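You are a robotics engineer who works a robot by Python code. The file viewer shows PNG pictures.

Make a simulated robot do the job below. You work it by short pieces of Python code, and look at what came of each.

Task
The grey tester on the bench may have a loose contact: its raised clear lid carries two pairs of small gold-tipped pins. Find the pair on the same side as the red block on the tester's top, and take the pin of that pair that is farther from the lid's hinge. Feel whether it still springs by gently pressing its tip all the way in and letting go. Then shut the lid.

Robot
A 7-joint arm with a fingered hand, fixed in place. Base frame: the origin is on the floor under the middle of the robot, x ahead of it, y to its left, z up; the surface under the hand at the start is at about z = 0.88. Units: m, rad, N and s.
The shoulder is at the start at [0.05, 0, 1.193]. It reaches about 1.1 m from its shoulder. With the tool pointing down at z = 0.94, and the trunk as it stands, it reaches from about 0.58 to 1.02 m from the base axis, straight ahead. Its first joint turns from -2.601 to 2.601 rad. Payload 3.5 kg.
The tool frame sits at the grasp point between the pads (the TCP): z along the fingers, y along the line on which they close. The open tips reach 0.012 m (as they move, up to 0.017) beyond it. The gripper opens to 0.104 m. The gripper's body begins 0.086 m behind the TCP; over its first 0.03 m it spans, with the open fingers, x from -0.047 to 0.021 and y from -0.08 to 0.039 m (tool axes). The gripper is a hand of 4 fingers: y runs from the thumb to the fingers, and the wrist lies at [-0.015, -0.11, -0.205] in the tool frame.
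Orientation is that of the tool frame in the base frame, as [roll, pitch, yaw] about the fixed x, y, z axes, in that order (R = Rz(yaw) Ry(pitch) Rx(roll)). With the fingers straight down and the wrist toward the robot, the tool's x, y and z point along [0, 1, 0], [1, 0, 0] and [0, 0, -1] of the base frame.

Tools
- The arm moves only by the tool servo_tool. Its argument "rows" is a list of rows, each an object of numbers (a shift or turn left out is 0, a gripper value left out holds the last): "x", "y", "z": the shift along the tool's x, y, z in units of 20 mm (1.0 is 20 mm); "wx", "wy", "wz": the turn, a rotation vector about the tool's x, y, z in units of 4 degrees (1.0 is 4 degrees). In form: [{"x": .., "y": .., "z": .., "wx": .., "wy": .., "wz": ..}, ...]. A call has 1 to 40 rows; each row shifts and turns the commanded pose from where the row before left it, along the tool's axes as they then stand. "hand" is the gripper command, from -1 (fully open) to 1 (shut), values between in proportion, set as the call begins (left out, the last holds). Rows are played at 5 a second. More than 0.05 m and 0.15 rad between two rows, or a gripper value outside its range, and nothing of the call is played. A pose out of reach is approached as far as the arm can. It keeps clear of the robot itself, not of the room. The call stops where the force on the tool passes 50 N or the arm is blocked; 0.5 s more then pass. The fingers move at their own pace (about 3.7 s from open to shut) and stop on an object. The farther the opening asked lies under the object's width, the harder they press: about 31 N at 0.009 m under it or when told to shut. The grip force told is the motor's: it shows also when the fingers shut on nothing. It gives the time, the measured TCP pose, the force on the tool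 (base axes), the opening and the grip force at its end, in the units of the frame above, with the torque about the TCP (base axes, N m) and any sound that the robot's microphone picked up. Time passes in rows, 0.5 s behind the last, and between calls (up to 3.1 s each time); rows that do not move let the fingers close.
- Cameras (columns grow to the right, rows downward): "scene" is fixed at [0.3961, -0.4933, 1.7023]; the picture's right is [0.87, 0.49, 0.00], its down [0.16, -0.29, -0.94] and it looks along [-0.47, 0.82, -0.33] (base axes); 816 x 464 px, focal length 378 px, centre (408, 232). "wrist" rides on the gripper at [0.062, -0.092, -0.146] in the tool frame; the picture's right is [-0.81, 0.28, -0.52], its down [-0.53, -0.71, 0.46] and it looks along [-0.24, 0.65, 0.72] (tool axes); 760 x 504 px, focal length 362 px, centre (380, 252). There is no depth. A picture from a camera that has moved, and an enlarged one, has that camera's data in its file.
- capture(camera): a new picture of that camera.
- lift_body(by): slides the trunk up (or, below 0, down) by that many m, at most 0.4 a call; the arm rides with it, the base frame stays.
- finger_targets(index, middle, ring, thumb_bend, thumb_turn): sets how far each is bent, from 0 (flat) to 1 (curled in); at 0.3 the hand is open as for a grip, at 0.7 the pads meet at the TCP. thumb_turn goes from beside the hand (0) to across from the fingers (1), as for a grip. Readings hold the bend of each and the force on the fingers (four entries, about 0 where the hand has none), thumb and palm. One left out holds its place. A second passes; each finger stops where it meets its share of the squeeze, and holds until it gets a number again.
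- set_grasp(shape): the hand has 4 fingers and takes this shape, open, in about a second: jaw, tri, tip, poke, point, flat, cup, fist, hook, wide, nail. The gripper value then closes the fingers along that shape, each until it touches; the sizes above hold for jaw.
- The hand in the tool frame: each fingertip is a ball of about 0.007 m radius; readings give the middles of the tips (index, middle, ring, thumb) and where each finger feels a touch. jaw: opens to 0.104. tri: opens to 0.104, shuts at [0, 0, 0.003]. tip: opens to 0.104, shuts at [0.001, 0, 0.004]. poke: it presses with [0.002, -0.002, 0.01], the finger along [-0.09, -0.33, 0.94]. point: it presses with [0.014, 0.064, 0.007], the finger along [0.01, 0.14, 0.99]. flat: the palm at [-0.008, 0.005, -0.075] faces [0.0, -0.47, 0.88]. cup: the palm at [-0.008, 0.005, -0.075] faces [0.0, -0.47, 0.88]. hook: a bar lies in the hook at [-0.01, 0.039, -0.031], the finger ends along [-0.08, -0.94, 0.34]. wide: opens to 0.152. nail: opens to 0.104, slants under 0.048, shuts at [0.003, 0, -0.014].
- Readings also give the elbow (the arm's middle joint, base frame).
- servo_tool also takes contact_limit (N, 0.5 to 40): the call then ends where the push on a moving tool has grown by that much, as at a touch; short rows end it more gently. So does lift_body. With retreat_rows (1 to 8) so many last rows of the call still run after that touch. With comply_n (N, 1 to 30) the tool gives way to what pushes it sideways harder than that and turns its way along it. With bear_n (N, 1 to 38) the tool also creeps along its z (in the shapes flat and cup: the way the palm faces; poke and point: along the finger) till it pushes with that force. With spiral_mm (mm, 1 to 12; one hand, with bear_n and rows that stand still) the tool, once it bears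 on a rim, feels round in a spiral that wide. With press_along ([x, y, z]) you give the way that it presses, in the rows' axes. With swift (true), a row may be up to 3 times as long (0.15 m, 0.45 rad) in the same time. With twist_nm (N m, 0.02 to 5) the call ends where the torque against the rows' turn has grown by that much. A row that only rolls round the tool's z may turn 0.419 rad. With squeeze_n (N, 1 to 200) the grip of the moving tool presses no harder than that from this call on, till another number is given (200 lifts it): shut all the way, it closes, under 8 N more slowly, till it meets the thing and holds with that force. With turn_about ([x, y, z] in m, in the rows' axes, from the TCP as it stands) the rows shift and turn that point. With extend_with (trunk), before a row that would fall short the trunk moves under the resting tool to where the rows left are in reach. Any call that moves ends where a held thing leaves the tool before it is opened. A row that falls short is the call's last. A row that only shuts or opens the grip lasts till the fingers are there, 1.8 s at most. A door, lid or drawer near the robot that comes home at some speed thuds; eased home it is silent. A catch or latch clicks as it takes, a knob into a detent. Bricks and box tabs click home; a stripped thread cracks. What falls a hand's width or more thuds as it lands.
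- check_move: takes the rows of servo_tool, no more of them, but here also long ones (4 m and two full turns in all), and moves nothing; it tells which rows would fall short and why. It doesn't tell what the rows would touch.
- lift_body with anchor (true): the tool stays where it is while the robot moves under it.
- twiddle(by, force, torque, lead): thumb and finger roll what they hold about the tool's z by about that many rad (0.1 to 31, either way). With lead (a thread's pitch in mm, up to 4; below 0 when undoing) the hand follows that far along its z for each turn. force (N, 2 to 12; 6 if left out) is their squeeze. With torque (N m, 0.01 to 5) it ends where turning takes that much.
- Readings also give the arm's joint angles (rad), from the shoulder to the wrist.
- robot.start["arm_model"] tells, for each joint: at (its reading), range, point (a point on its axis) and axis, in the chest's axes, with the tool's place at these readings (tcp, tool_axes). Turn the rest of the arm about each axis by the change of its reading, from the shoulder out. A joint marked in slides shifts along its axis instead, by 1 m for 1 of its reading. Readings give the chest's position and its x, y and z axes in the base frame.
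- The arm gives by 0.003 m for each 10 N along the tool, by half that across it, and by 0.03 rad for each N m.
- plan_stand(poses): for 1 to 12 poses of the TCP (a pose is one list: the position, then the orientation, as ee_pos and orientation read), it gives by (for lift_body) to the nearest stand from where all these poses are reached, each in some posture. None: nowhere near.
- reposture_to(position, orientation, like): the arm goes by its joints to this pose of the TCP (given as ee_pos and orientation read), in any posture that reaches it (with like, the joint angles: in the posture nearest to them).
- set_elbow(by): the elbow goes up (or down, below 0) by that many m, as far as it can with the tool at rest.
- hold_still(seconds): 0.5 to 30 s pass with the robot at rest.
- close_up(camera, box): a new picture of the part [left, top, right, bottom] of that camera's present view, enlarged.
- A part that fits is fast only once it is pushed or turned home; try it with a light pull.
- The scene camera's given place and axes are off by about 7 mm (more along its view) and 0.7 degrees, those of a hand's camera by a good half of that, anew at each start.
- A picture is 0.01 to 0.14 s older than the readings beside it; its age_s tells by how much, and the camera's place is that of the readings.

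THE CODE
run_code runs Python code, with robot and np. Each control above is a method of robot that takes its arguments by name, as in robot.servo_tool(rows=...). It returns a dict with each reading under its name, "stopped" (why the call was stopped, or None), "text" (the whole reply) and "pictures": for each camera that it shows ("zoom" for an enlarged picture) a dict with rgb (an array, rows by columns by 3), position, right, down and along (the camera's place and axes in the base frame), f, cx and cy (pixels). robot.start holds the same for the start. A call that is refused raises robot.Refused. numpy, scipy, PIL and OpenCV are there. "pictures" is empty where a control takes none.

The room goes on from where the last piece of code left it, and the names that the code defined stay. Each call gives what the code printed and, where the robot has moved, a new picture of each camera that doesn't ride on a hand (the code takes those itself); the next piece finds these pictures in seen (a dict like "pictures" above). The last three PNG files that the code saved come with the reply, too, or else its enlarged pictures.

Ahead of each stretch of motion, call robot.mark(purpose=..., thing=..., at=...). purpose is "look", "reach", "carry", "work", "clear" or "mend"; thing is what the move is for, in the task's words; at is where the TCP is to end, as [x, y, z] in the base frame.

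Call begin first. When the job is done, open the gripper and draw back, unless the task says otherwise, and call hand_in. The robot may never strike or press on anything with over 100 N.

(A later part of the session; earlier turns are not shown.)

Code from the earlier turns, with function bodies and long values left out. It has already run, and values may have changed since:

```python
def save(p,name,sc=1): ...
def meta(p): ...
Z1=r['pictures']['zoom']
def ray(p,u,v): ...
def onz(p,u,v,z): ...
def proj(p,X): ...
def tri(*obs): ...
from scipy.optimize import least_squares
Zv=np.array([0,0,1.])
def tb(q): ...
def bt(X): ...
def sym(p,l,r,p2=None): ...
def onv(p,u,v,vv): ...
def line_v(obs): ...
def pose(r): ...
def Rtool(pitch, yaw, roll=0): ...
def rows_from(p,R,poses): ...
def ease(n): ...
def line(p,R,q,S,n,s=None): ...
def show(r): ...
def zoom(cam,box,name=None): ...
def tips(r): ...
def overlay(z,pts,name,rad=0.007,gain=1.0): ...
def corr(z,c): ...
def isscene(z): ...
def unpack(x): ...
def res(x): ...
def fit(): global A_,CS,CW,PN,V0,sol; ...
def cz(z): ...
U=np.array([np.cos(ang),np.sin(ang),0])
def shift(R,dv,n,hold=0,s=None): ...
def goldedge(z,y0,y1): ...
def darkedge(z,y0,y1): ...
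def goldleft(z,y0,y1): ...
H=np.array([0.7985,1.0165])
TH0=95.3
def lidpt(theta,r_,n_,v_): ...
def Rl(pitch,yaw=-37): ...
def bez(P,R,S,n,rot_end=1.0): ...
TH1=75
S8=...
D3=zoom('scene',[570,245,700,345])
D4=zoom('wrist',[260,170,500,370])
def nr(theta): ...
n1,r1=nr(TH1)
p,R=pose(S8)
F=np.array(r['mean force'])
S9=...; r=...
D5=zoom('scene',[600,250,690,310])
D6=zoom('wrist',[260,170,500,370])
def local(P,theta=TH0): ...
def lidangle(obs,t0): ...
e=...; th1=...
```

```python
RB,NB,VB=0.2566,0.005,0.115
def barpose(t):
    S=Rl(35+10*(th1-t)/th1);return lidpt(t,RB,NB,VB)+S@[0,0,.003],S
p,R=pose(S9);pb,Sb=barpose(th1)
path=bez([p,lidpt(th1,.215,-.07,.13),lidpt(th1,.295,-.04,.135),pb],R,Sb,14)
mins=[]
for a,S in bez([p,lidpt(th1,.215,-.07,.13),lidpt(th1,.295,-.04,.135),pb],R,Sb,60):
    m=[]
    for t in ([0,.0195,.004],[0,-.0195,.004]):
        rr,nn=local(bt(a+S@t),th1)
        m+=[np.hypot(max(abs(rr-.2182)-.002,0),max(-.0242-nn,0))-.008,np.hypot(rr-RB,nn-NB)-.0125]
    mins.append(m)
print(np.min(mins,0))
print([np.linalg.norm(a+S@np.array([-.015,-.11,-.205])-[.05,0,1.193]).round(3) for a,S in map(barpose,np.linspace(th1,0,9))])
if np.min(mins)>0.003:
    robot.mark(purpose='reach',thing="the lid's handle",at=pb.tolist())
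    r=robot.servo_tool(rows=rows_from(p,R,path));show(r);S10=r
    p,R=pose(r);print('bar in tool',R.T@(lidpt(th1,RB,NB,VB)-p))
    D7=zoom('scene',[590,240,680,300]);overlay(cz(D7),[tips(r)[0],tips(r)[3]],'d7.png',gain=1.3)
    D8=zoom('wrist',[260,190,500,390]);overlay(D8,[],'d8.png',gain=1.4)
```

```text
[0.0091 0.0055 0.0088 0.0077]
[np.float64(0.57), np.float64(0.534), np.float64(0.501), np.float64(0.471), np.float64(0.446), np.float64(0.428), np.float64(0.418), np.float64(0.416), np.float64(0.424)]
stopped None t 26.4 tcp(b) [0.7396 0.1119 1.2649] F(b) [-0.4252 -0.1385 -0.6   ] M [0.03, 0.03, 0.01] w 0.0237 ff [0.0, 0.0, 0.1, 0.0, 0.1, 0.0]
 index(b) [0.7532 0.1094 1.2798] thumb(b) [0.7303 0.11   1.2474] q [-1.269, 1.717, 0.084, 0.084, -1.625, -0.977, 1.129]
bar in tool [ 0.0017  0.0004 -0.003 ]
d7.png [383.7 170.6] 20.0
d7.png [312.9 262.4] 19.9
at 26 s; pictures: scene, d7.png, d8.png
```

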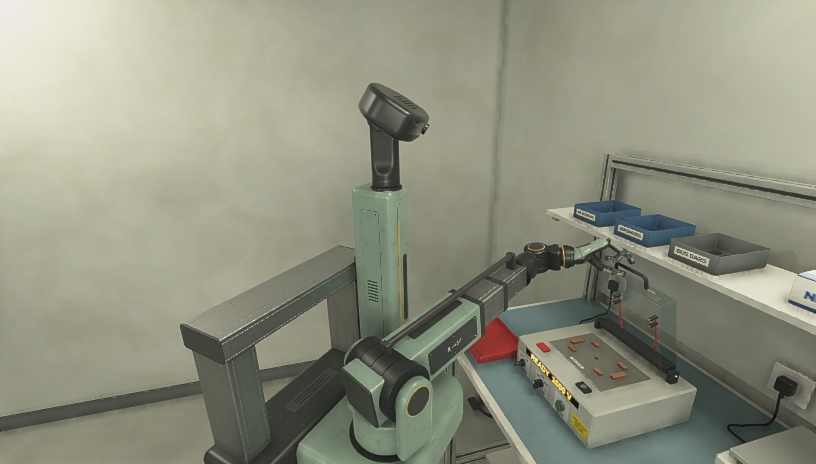

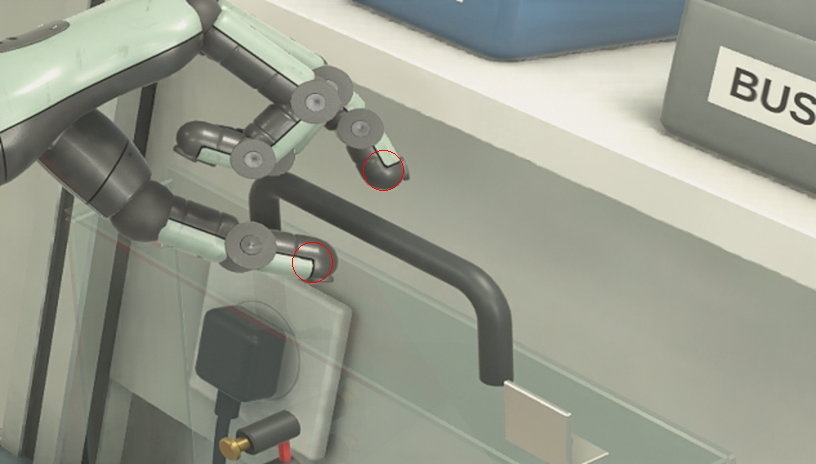

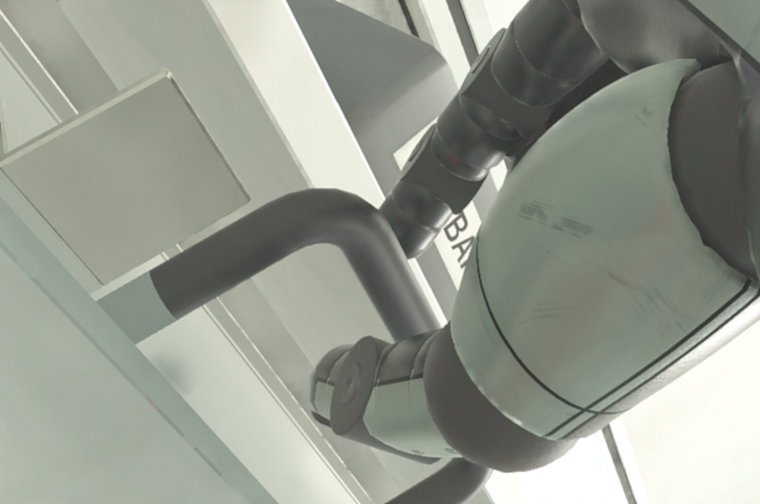

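```python
robot.mark(purpose='work',thing="the tester's lid: shut it by its handle",at=barpose(0)[0].tolist())
r=robot.servo_tool(rows=[dict(x=0.)],hand=1,squeeze_n=8);show(r);print(r['text']);S11=r
if r['finger forces'][0]>2 and r['finger forces'][4]>2 and np.linalg.norm(r['ft_force'])<12:
    path=[barpose(th1+(10-th1)*t) for t in ease(24)]
    r=robot.servo_tool(rows=rows_from(*barpose(th1),path));show(r);print(r['text']);S12=r
D9=zoom('scene',[470,290,700,430]);overlay(cz(D9),[tips(r)[0],tips(r)[3]],'d9.png',gain=1.1)
D10=zoom('wrist',[200,150,560,450]);overlay(D10,[],'d10.png',gain=1.3)
```

```text
stopped None t 28.7 tcp(b) [0.7414 0.1128 1.2646] F(b) [ 1.1245 -0.9977  0.4   ] M [0.03, 0.0, 0.01] w 0.0025 ff [3.1, 0.0, 0.0, 0.0, 3.2, 0.1]
 index(b) [0.7479 0.1115 1.2671] thumb(b) [0.7369 0.1113 1.2546] q [-1.269, 1.716, 0.084, 0.084, -1.625, -0.977, 1.129]
time: 28.7
ee_pos: [0.4403, 0.6071, 1.2646]
orientation: [2.084, 0.348, 1.809]
ft_force: [1.5, 0.1, 0.4]
mean force: [0.49, -0.01, -0.11]
moment: [0.03, 0.0, 0.01]
width: 0.0025
finger_force: 3.7
shape: tip
bend: [0.7, 0.98, 1.0, 0.68, 1.0]
finger forces: [3.1, 0.0, 0.0, 0.0, 3.2, 0.1]
fingertips: [[0.0013, 0.0058, 0.0039], [-0.008, -0.0032, -0.0533], [-0.0246, -0.0067, -0.0614], [-0.0001, -0.0108, 0.0026]]
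touch: [[0.0008, 0.0034, 0.0002], -, -, [-0.0024, -0.0057, -0.0004]]
joint angles: [-1.269, 1.716, 0.084, 0.084, -1.625, -0.977, 1.129]
elbow: [0.1863, 0.4425, 1.2584]
joints allow a turn about the tool's z of: [2.094, -3.491]
trunk travel left (down, up): [-0.678, 0.032]
chest position: [-0.0008, 0.0011, 1.1928]
chest axes: [[1.0, 0.0, 0.0006], [0.0, 1.0, -0.0014], [-0.0006, 0.0014, 1.0]]
stopped None t 33.9 tcp(b) [0.5509 0.112  1.0639] F(b) [ 8.5465 -1.4023  0.4   ] M [0.0, -0.01, 0.0] w 0.0023 ff [6.9, 0.1, 0.0, 0.1, 6.0, 0.0]
 index(b) [0.5585 0.1112 1.0652] thumb(b) [0.5485 0.112  1.0588] q [-1.484, 1.356, 0.007, 0.007, -1.655, -1.201, 1.375]
time: 33.9
ee_pos: [0.3071, 0.4709, 1.0639]
orientation: [2.216, 0.428, 1.863]
ft_force: [7.0, 5.1, 0.4]
moment: [0.0, -0.01, 0.0]
width: 0.0023
finger_force: 8.4
shape: tip
bend: [0.7, 1.0, 1.0, 0.69, 1.0]
finger forces: [6.9, 0.1, 0.0, 0.1, 6.0, 0.0]
fingertips: [[0.0021, 0.0061, 0.0042], [-0.0086, -0.0015, -0.0592], [-0.0251, -0.0039, -0.0662], [0.001, -0.0054, 0.0014]]
touch: [[0.0011, 0.0046, -0.0032], -, -, [-0.0006, -0.0015, -0.0017]]
joint angles: [-1.484, 1.356, 0.007, 0.007, -1.655, -1.201, 1.375]
elbow: [0.0763, 0.3087, 1.1276]
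joints allow a turn about the tool's z of: [1.396, 0.0]
trunk travel left (down, up): [-0.678, 0.032]
chest position: [-0.0004, 0.0014, 1.1914]
chest axes: [[1.0, 0.0, 0.0004], [0.0, 1.0, -0.0015], [-0.0004, 0.0015, 1.0]]
d9.png [325.4 171.2] 8.4
d9.png [313.6 179.3] 8.4
at 34 s; pictures: scene, d9.png, d10.png
```

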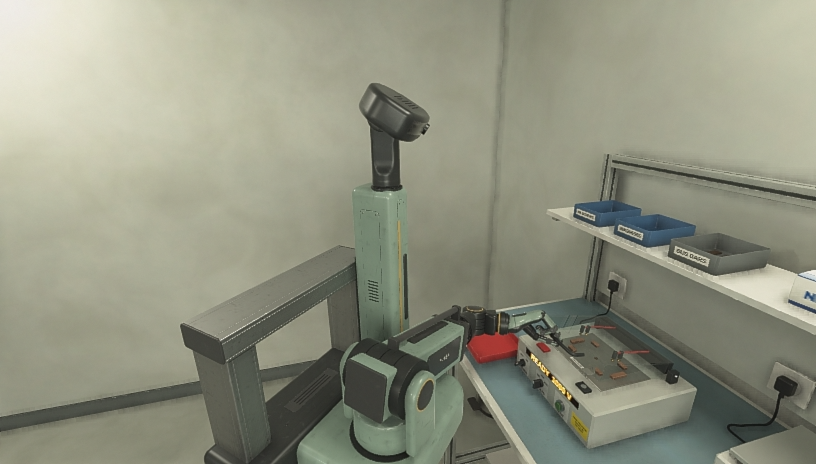

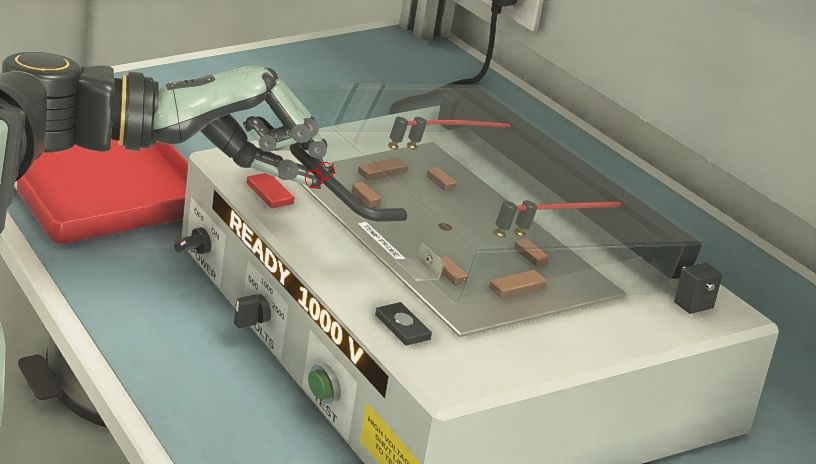

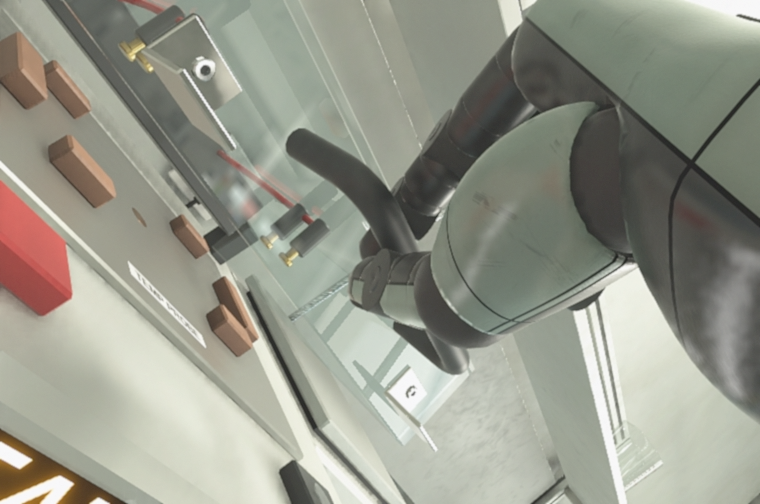

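```python
print(lidangle([(D9,'foot',-1,(403,214)),(D9,'up',-1,(499,235)),(D9,'up',1,(393,146))],10),lidangle([(D10,'foot',1,(298,142))],10))
robot.mark(purpose='work',thing="the tester's lid: ease it shut",at=barpose(0)[0].tolist())
path=[]
for t in 1-(1-np.arange(1,15)/14)**1.6:
    a,S=barpose(10-11*t);path.append((a+U*0.0015*min(1,3*t),S))
r=robot.servo_tool(rows=rows_from(*barpose(10),path)+[dict(x=0.)]*2,contact_limit=6);show(r);print(r['text']);S13=r
E1=zoom('scene',[510,310,690,420]);overlay(cz(E1),[],'e1.png',gain=1.0)
E2=zoom('wrist',[200,150,560,450]);overlay(E2,[],'e2.png',gain=1.2)
E3=zoom('scene',[560,365,624,401],'e3.png')
```

```text
(np.float64(11.631311719843001), array([ 1.3,  0.1,  1.3, -0.1,  1. ,  1.6])) (np.float64(11.402059714299565), array([4.4, 5.2]))
stopped None t 37.2 tcp(b) [0.5449 0.1136 1.0173] F(b) [ 5.4402 -0.6738  1.    ] M [0.02, 0.01, -0.05] w 0.0042 ff [6.8, 0.0, 0.1, 0.0, 4.3, 0.0]
 index(b) [0.5517 0.1134 1.0192] thumb(b) [0.5405 0.1126 1.0123] q [-1.491, 1.258, 0.012, 0.012, -1.663, -1.204, 1.457]
time: 37.2
ee_pos: [0.3018, 0.4677, 1.0173]
orientation: [2.246, 0.439, 1.879]
ft_force: [4.3, 3.4, 1.0]
mean force: [4.64, 2.94, 0.21]
moment: [0.02, 0.01, -0.05]
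width: 0.0042
finger_force: 8.9
shape: tip
bend: [0.7, 1.0, 1.0, 0.68, 1.0]
finger forces: [6.8, 0.0, 0.1, 0.0, 4.3, 0.0]
fingertips: [[0.0019, 0.0062, 0.0029], [-0.0086, -0.0015, -0.0592], [-0.0251, -0.0039, -0.0662], [-0.0005, -0.0066, 0.0009]]
touch: [[0.0007, 0.004, -0.0039], -, -, [-0.001, -0.0008, -0.0014]]
joint angles: [-1.491, 1.258, 0.012, 0.012, -1.663, -1.204, 1.457]
elbow: [0.0756, 0.3074, 1.0912]
joints allow a turn about the tool's z of: [1.571, -0.175]
trunk travel left (down, up): [-0.678, 0.032]
chest position: [-0.0005, 0.0012, 1.1914]
chest axes: [[1.0, 0.0, 0.0005], [0.0, 1.0, -0.0013], [-0.0005, 0.0013, 1.0]]
heard: click
at 37 s; pictures: scene, e1.png, e2.png, e3.png
```

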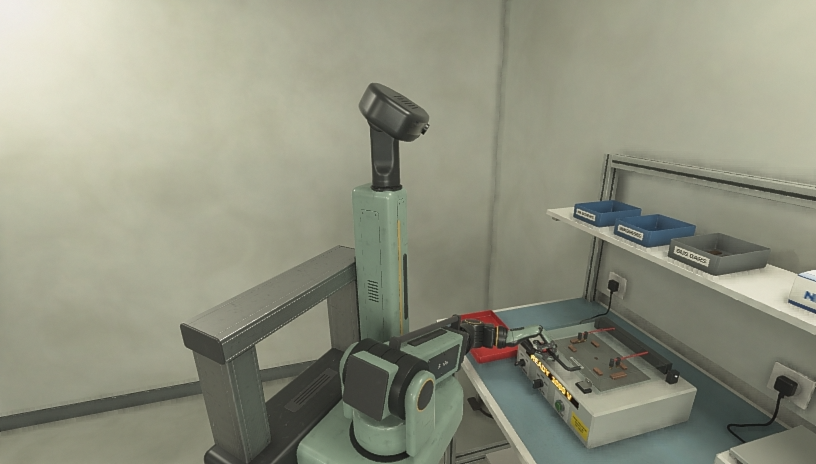

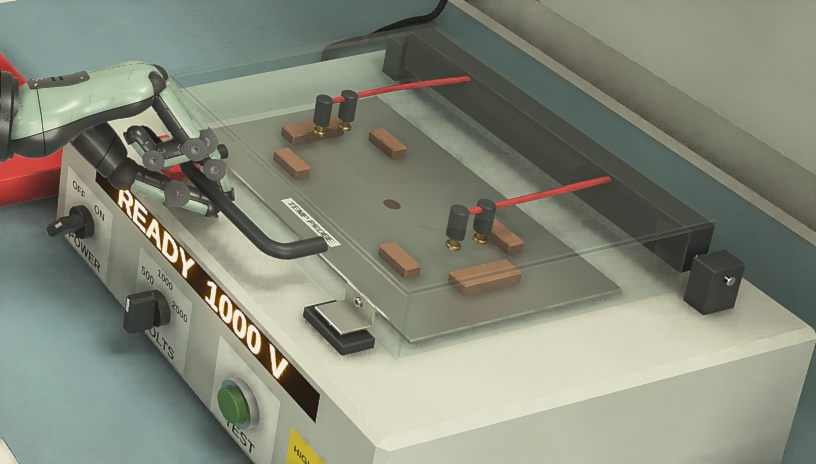

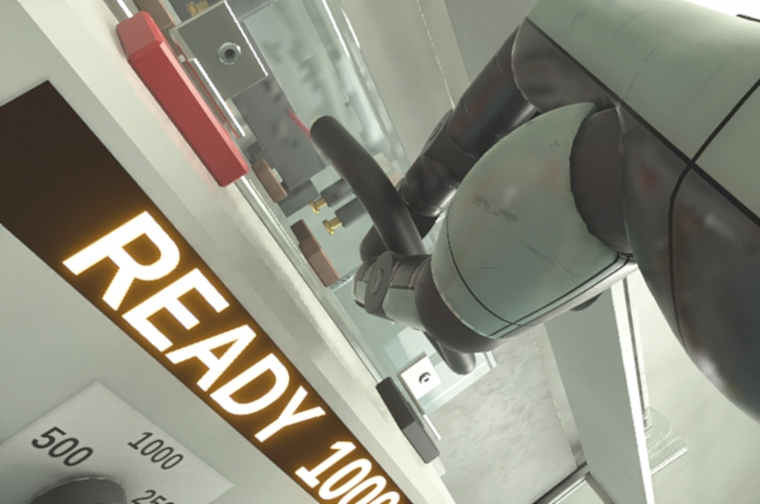

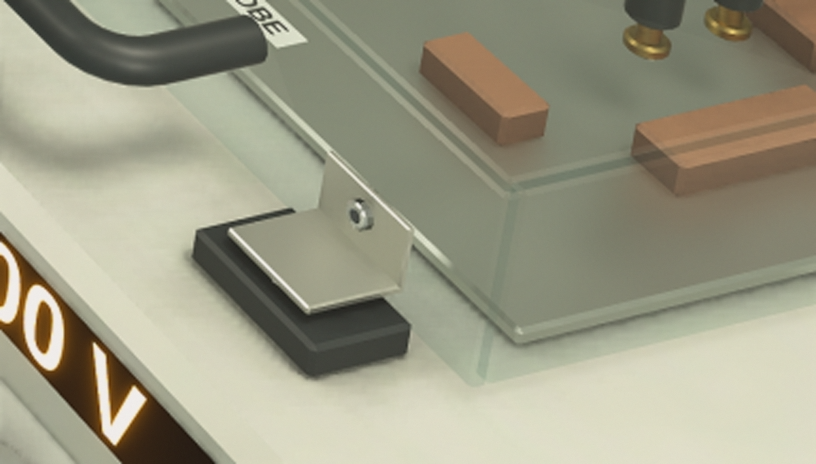

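```python
print(lidangle([(E3,'tabTO',-1,(308,311)),(E3,'tabTI',-1,(229,235)),(E3,'rim',-1,(478,386)),(E3,'up',-1,(646,47))],0))
E4=zoom('wrist',[190,140,316,224]);
p,R=pose(S13)
r=robot.servo_tool(rows=shift(R,-Zv*0.004,5,2),contact_limit=5);show(r);print(r['text']);S14=r
E5=zoom('scene',[560,365,624,401],'e5.png')
E6=zoom('wrist',[210,150,390,270],'e6.png')
```

```text
(np.float64(0.9551428278616995), array([ 7.2,  2.8,  4.3, -2.1,  3.5,  0.9,  3.9,  0.6]))
stopped None t 38.8 tcp(b) [0.5455 0.1141 1.0126] F(b) [4.6697 0.3922 2.6   ] M [0.0, 0.03, -0.04] w 0.0032 ff [7.9, 0.0, 0.1, 0.0, 0.1, 0.0]
 index(b) [0.5523 0.1139 1.0145] thumb(b) [0.5425 0.1131 1.0085] q [-1.491, 1.251, 0.012, 0.012, -1.667, -1.206, 1.464]
time: 38.8
ee_pos: [0.3018, 0.4685, 1.0126]
orientation: [2.248, 0.44, 1.881]
ft_force: [3.0, 3.6, 2.6]
mean force: [3.33, 2.78, 2.85]
moment: [0.0, 0.03, -0.04]
width: 0.0032
finger_force: 8.1
shape: tip
bend: [0.7, 1.0, 1.0, 0.72, 1.0]
finger forces: [7.9, 0.0, 0.1, 0.0, 0.1, 0.0]
fingertips: [[0.0019, 0.0062, 0.0029], [-0.0086, -0.0015, -0.0592], [-0.0251, -0.0039, -0.0662], [-0.0003, -0.005, 0.0013]]
touch: [[0.0011, 0.0048, -0.0027], -, -, -]
joint angles: [-1.491, 1.251, 0.012, 0.012, -1.667, -1.206, 1.464]
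elbow: [0.0746, 0.3085, 1.0923]
joints allow a turn about the tool's z of: [1.571, -0.175]
trunk travel left (down, up): [-0.678, 0.032]
chest position: [-0.0009, 0.0009, 1.1915]
chest axes: [[1.0, 0.0, 0.0008], [0.0, 1.0, -0.0011], [-0.0008, 0.0011, 1.0]]
at 39 s; pictures: scene, e5.png, e6.png
```

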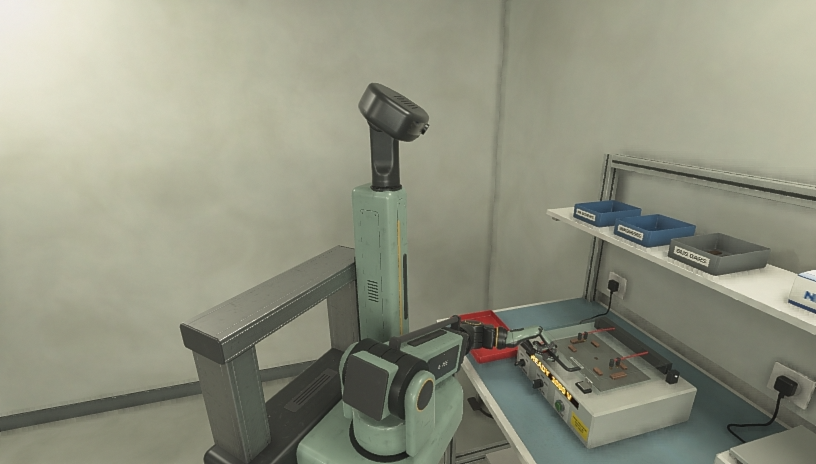

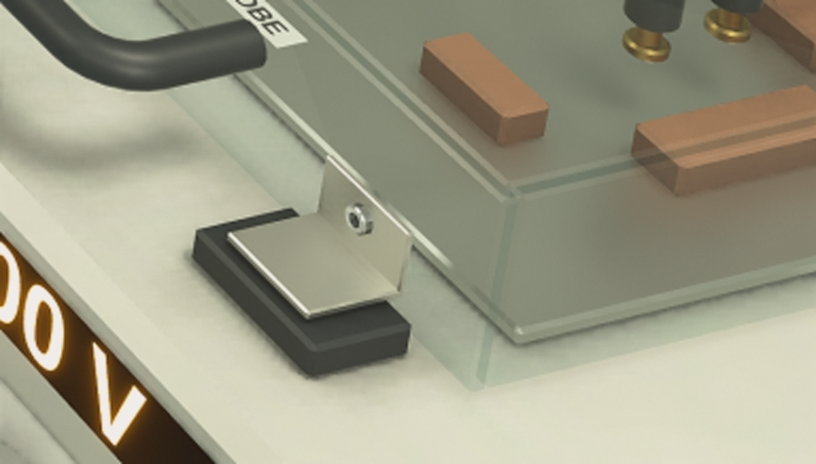

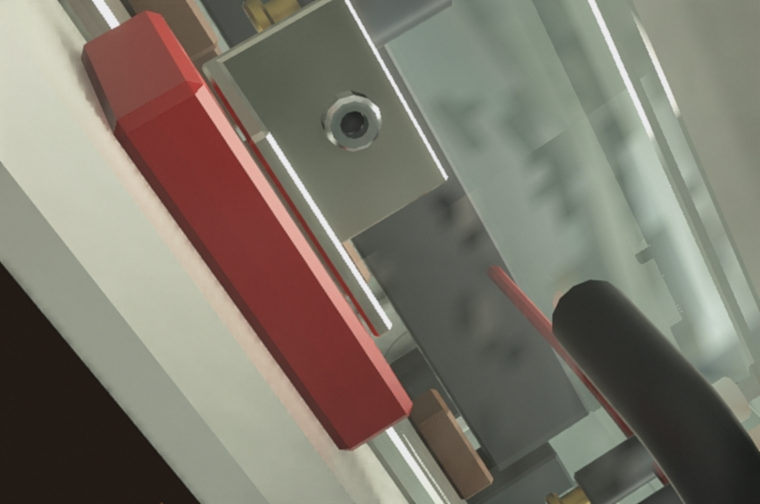

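```python
p,R=pose(S14)
r=robot.servo_tool(rows=shift(R,-Zv*0.002-U*0.001,3,2),contact_limit=5);show(r);print(r['text']);S15=r
E7=zoom('scene',[560,365,624,401],'e7.png')
E8=zoom('wrist',[350,355,460,445]);overlay(E8,[],'e8.png',gain=1.2)
import cv2
def sh(a,b,box):
    g=lambda z:z['rgb'].astype('float32').mean(2)
    t=g(a)[box[1]:box[3],box[0]:box[2]];s=g(b)[box[1]-15:box[3]+15,box[0]-15:box[2]+15]
    m=cv2.matchTemplate(cv2.resize(s,None,fx=5,fy=5,interpolation=cv2.INTER_CUBIC),cv2.resize(t,None,fx=5,fy=5,interpolation=cv2.INTER_CUBIC),cv2.TM_CCOEFF_NORMED)
    return np.array(cv2.minMaxLoc(m)[3])/5-15
print(sh(E3,E5,(340,195,380,235)),sh(E5,E7,(340,199,380,239)),'body',sh(E5,E7,(290,340,420,385)))
```

```text
stopped None t 40.0 tcp(b) [0.5442 0.114  1.0128] F(b) [6.2253 0.3814 6.2   ] M [0.01, 0.04, -0.05] w 0.0032 ff [9.2, 0.0, 0.0, 0.0, 0.1, 0.0]
 index(b) [0.5523 0.1134 1.0146] thumb(b) [0.5429 0.113  1.0099] q [-1.492, 1.248, 0.012, 0.012, -1.667, -1.208, 1.468]
time: 40.0
ee_pos: [0.301, 0.4675, 1.0128]
orientation: [2.245, 0.441, 1.874]
ft_force: [4.1, 4.7, 6.2]
mean force: [4.0, 3.52, 5.71]
moment: [0.01, 0.04, -0.05]
width: 0.0032
finger_force: 7.5
shape: tip
bend: [0.7, 1.0, 1.0, 0.72, 1.0]
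finger forces: [9.2, 0.0, 0.0, 0.0, 0.1, 0.0]
fingertips: [[0.0022, 0.007, 0.0039], [-0.0086, -0.0015, -0.0592], [-0.0251, -0.0039, -0.0662], [-0.0001, -0.003, 0.0015]]
touch: [[0.0007, 0.0067, -0.0042], -, -, -]
joint angles: [-1.492, 1.248, 0.012, 0.012, -1.667, -1.208, 1.468]
elbow: [0.0734, 0.3071, 1.0898]
joints allow a turn about the tool's z of: [1.571, -0.175]
trunk travel left (down, up): [-0.678, 0.032]
chest position: [-0.0008, 0.001, 1.1915]
chest axes: [[1.0, 0.0, 0.0008], [0.0, 1.0, -0.0011], [-0.0008, 0.0011, 1.0]]
[-0.6  4.4] [0. 0.] body [0. 0.]
at 40 s; pictures: scene, e7.png, e8.png
```

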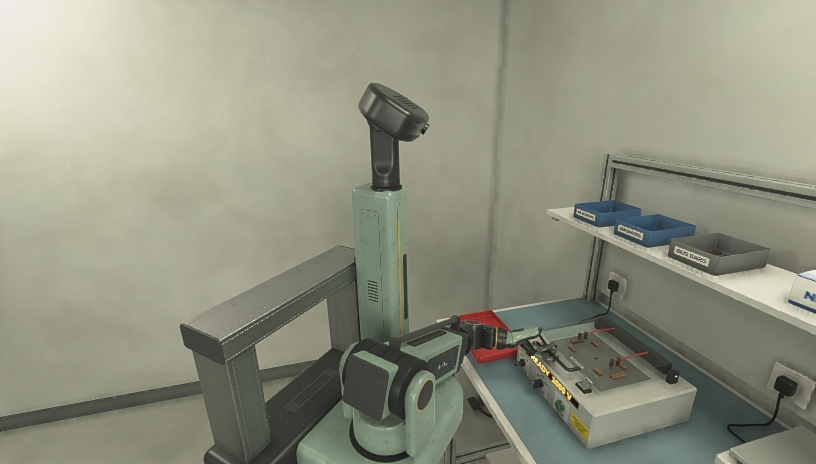

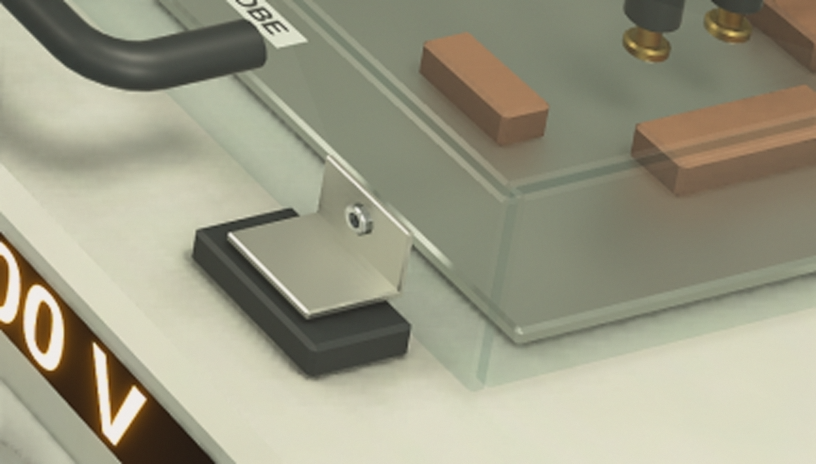

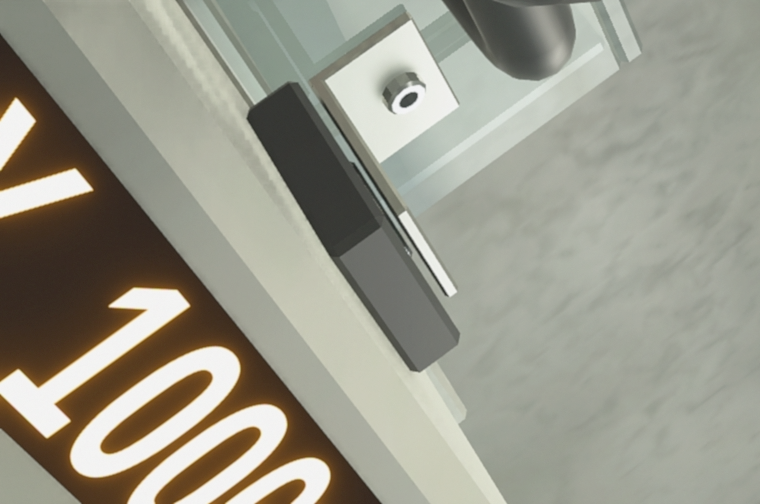

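```python
p,R=pose(S15)
a=p+tb([0.001,0,0.006])
end=p+tb([-0.04,0.09,0.15])
path=[(p+tb([.001,0,.002]),R),(p+tb([.001,0,.004]),R),(a,R)]+bez([a,a-R[:,2]*0.06,end-Zv*.05,end],R,R,12)
rows=rows_from(p,R,path)
c=robot.check_move(rows=rows)['text'];print(c)
if 'every row is in reach' in c:
    robot.mark(purpose='clear',thing="the lid's handle",at=end.tolist())
    r=robot.servo_tool(rows=rows,hand=0.6);show(r);print(r['text']);S16=r
E9=zoom('scene',[560,365,624,401],'e9.png')
print('lid shift px',sh(E7,E9,(340,199,380,239)))
E10=zoom('scene',[490,240,730,464],'e10.png')
print('tester shift px',sh(Z1,E10,(320,350,400,440)))
```

```text
would fall short: row 11, 12, 13, 14 (row 11: the arm would meet the robot's body; short by 0.02 m and 0.0 rad; no clear posture reaches the last pose from here; it does with the tool turned by [0.035, 0.244, 0.052] rad about the base axes; with extend_with the robot looks for a place from which the rows are in reach)
fingertips at the last pose, as now bent (base frame): [[0.215, 0.507, 1.162], [0.161, 0.495, 1.196], [0.159, 0.479, 1.205], [0.208, 0.499, 1.157]]
lid shift px [0. 0.]
tester shift px [0. 0.]
at 40 s; pictures: scene, e9.png, e10.png
```

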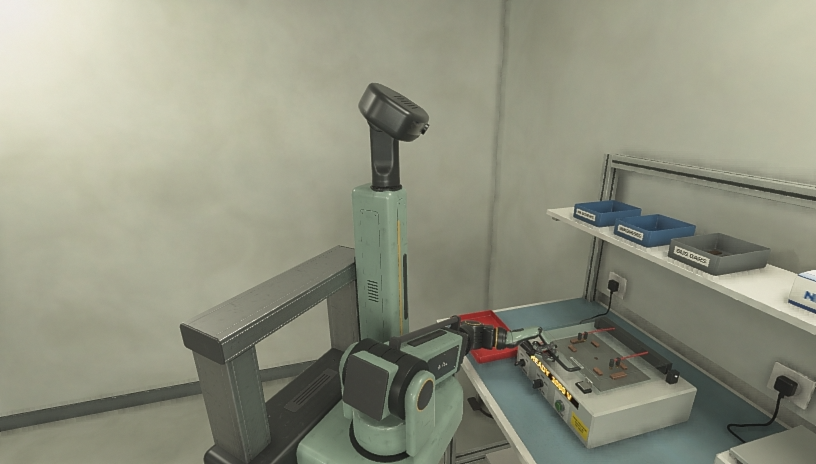

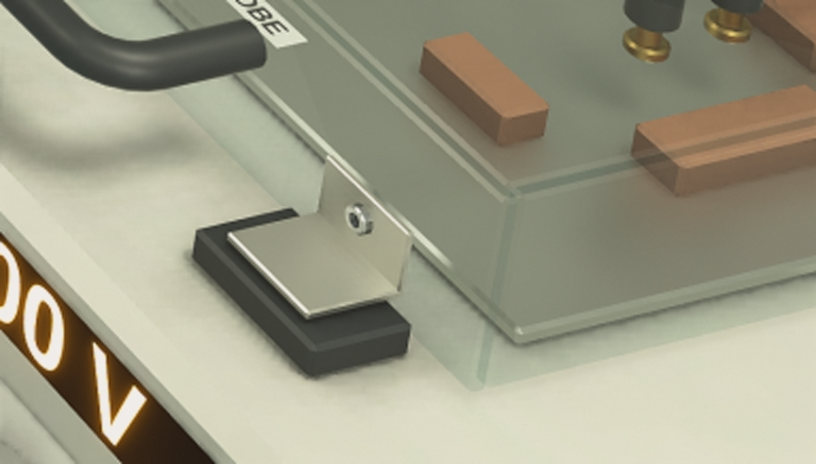

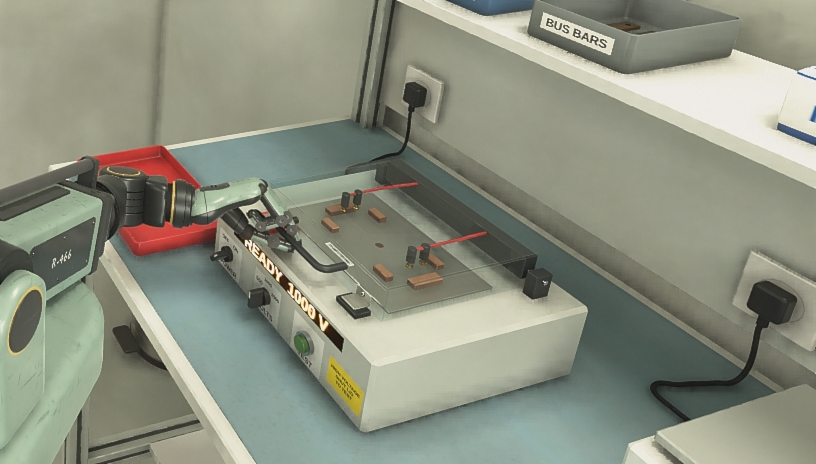

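```python
p,R=pose(S15)
a=p+tb([0.001,0,0.006]);b=a+tb([-.02,.014,.026]);Rb=Rl(50)
end=p+tb([0.0,0.01,0.19]);Re=Rl(65)
path1=[(p+tb([.001,0,.002]),R),(p+tb([.001,0,.004]),R),(a,R)]+line(a,R,b,Rb,5)
path2=bez([b,b+Zv*.05,end-Zv*.05,end],Rb,Re,13)
c=robot.check_move(rows=rows_from(p,R,path1+path2))['text'];print(c)
if 'every row is in reach' in c:
    robot.mark(purpose='clear',thing="the lid's handle",at=end.tolist())
    r=robot.servo_tool(rows=rows_from(p,R,path1),hand=0.6);show(r)
    if r['stopped'] is None and max(r['finger forces'])<.6:
        r=robot.servo_tool(rows=rows_from(b,Rb,path2),hand=-1);show(r)
    print(r['text']);S16=r
E9=zoom('scene',[560,365,624,401],'e9.png')
print('lid shift px',sh(E7,E9,(340,199,380,239)))
E10=zoom('scene',[490,240,730,464],'e10.png')
print('tester shift px',sh(Z1,E10,(320,350,400,440)))
```

```text
every row is in reach
fingertips at the last pose, as now bent (base frame): [[0.3, 0.479, 1.199], [0.257, 0.477, 1.246], [0.257, 0.464, 1.26], [0.292, 0.471, 1.197]]
stopped None t 42.8 tcp(b) [0.5237 0.1276 1.0425] F(b) [ 0.4233 -0.1443  1.2   ] M [-0.03, 0.0, 0.01] w 0.0189 ff [0.0, 0.0, 0.0, 0.0, 0.0, 0.1]
 index(b) [0.5393 0.1254 1.0507] thumb(b) [0.5112 0.1256 1.029 ] q [-1.543, 1.354, 0.005, 0.005, -1.538, -1.237, 1.288]
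stopped None t 45.8 tcp(b) [0.5442 0.123  1.1991] F(b) [ 0.3492 -0.6388  0.2   ] M [-0.02, -0.03, 0.03] w 0.0951 ff [0.0, 0.0, 0.0, 0.0, 0.0, 0.0]
 index(b) [0.5977 0.1209 1.2213] thumb(b) [0.4904 0.1228 1.1737] q [-1.464, 1.84, 0.023, 0.023, -1.14, -1.328, 0.578]
time: 45.8
ee_pos: [0.2946, 0.4738, 1.1991]
orientation: [2.617, 0.574, 2.058]
ft_force: [0.7, -0.2, 0.2]
moment: [-0.02, -0.03, 0.03]
width: 0.0951
finger_force: 0.0
shape: tip
bend: [0.31, 0.93, 0.95, 0.35, 0.98]
finger forces: [0.0, 0.0, 0.0, 0.0, 0.0, 0.0]
fingertips: [[-0.0002, 0.0579, 0.0031], [-0.0091, -0.0045, -0.0469], [-0.0255, -0.007, -0.0556], [0.0001, -0.0595, 0.0004]]
joint angles: [-1.464, 1.84, 0.023, 0.023, -1.14, -1.328, 0.578]
elbow: [0.0837, 0.3294, 1.2841]
joints allow a turn about the tool's z of: [1.222, -1.571]
trunk travel left (down, up): [-0.678, 0.032]
chest position: [-0.0007, 0.0008, 1.1921]
chest axes: [[1.0, 0.0, 0.001], [0.0, 1.0, -0.0011], [-0.001, 0.0011, 1.0]]
lid shift px [0.2 0. ]
tester shift px [0. 0.]
at 46 s; pictures: scene, e9.png, e10.png
```

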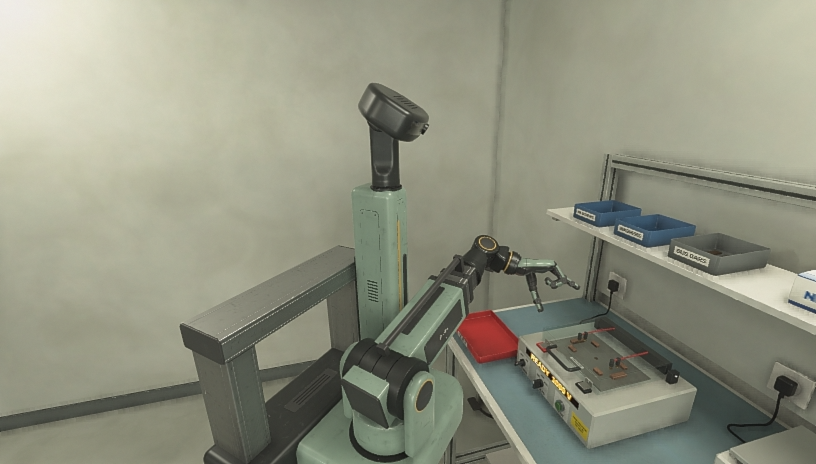

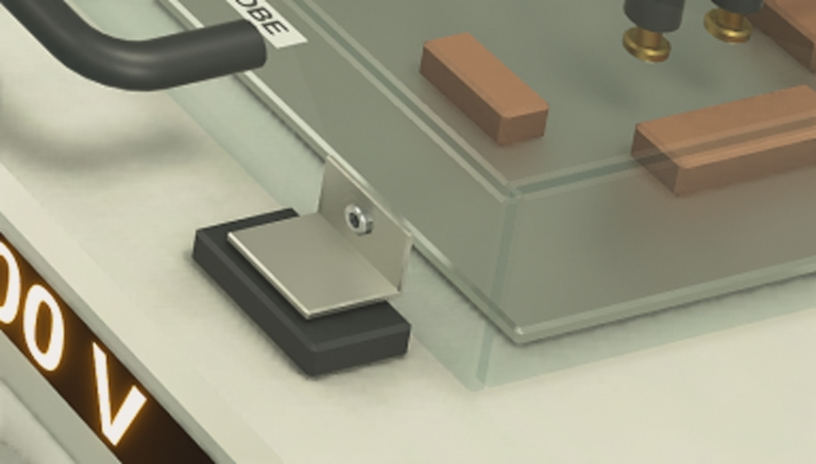

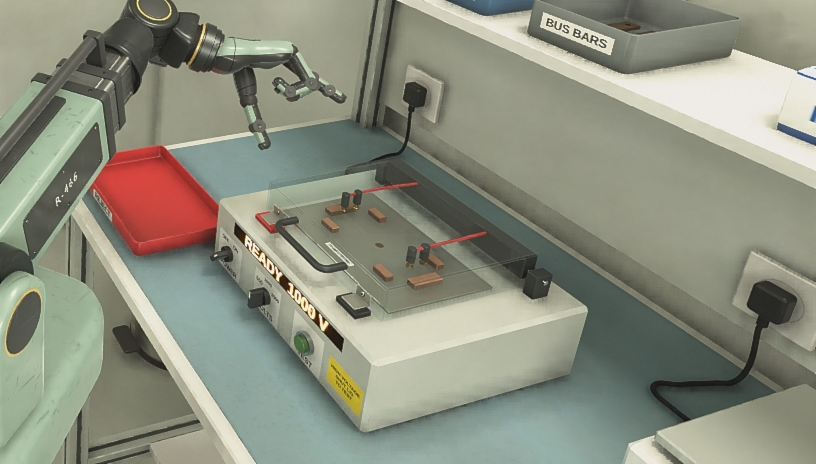

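Request:
hand_in()

```text
Handed in.
```

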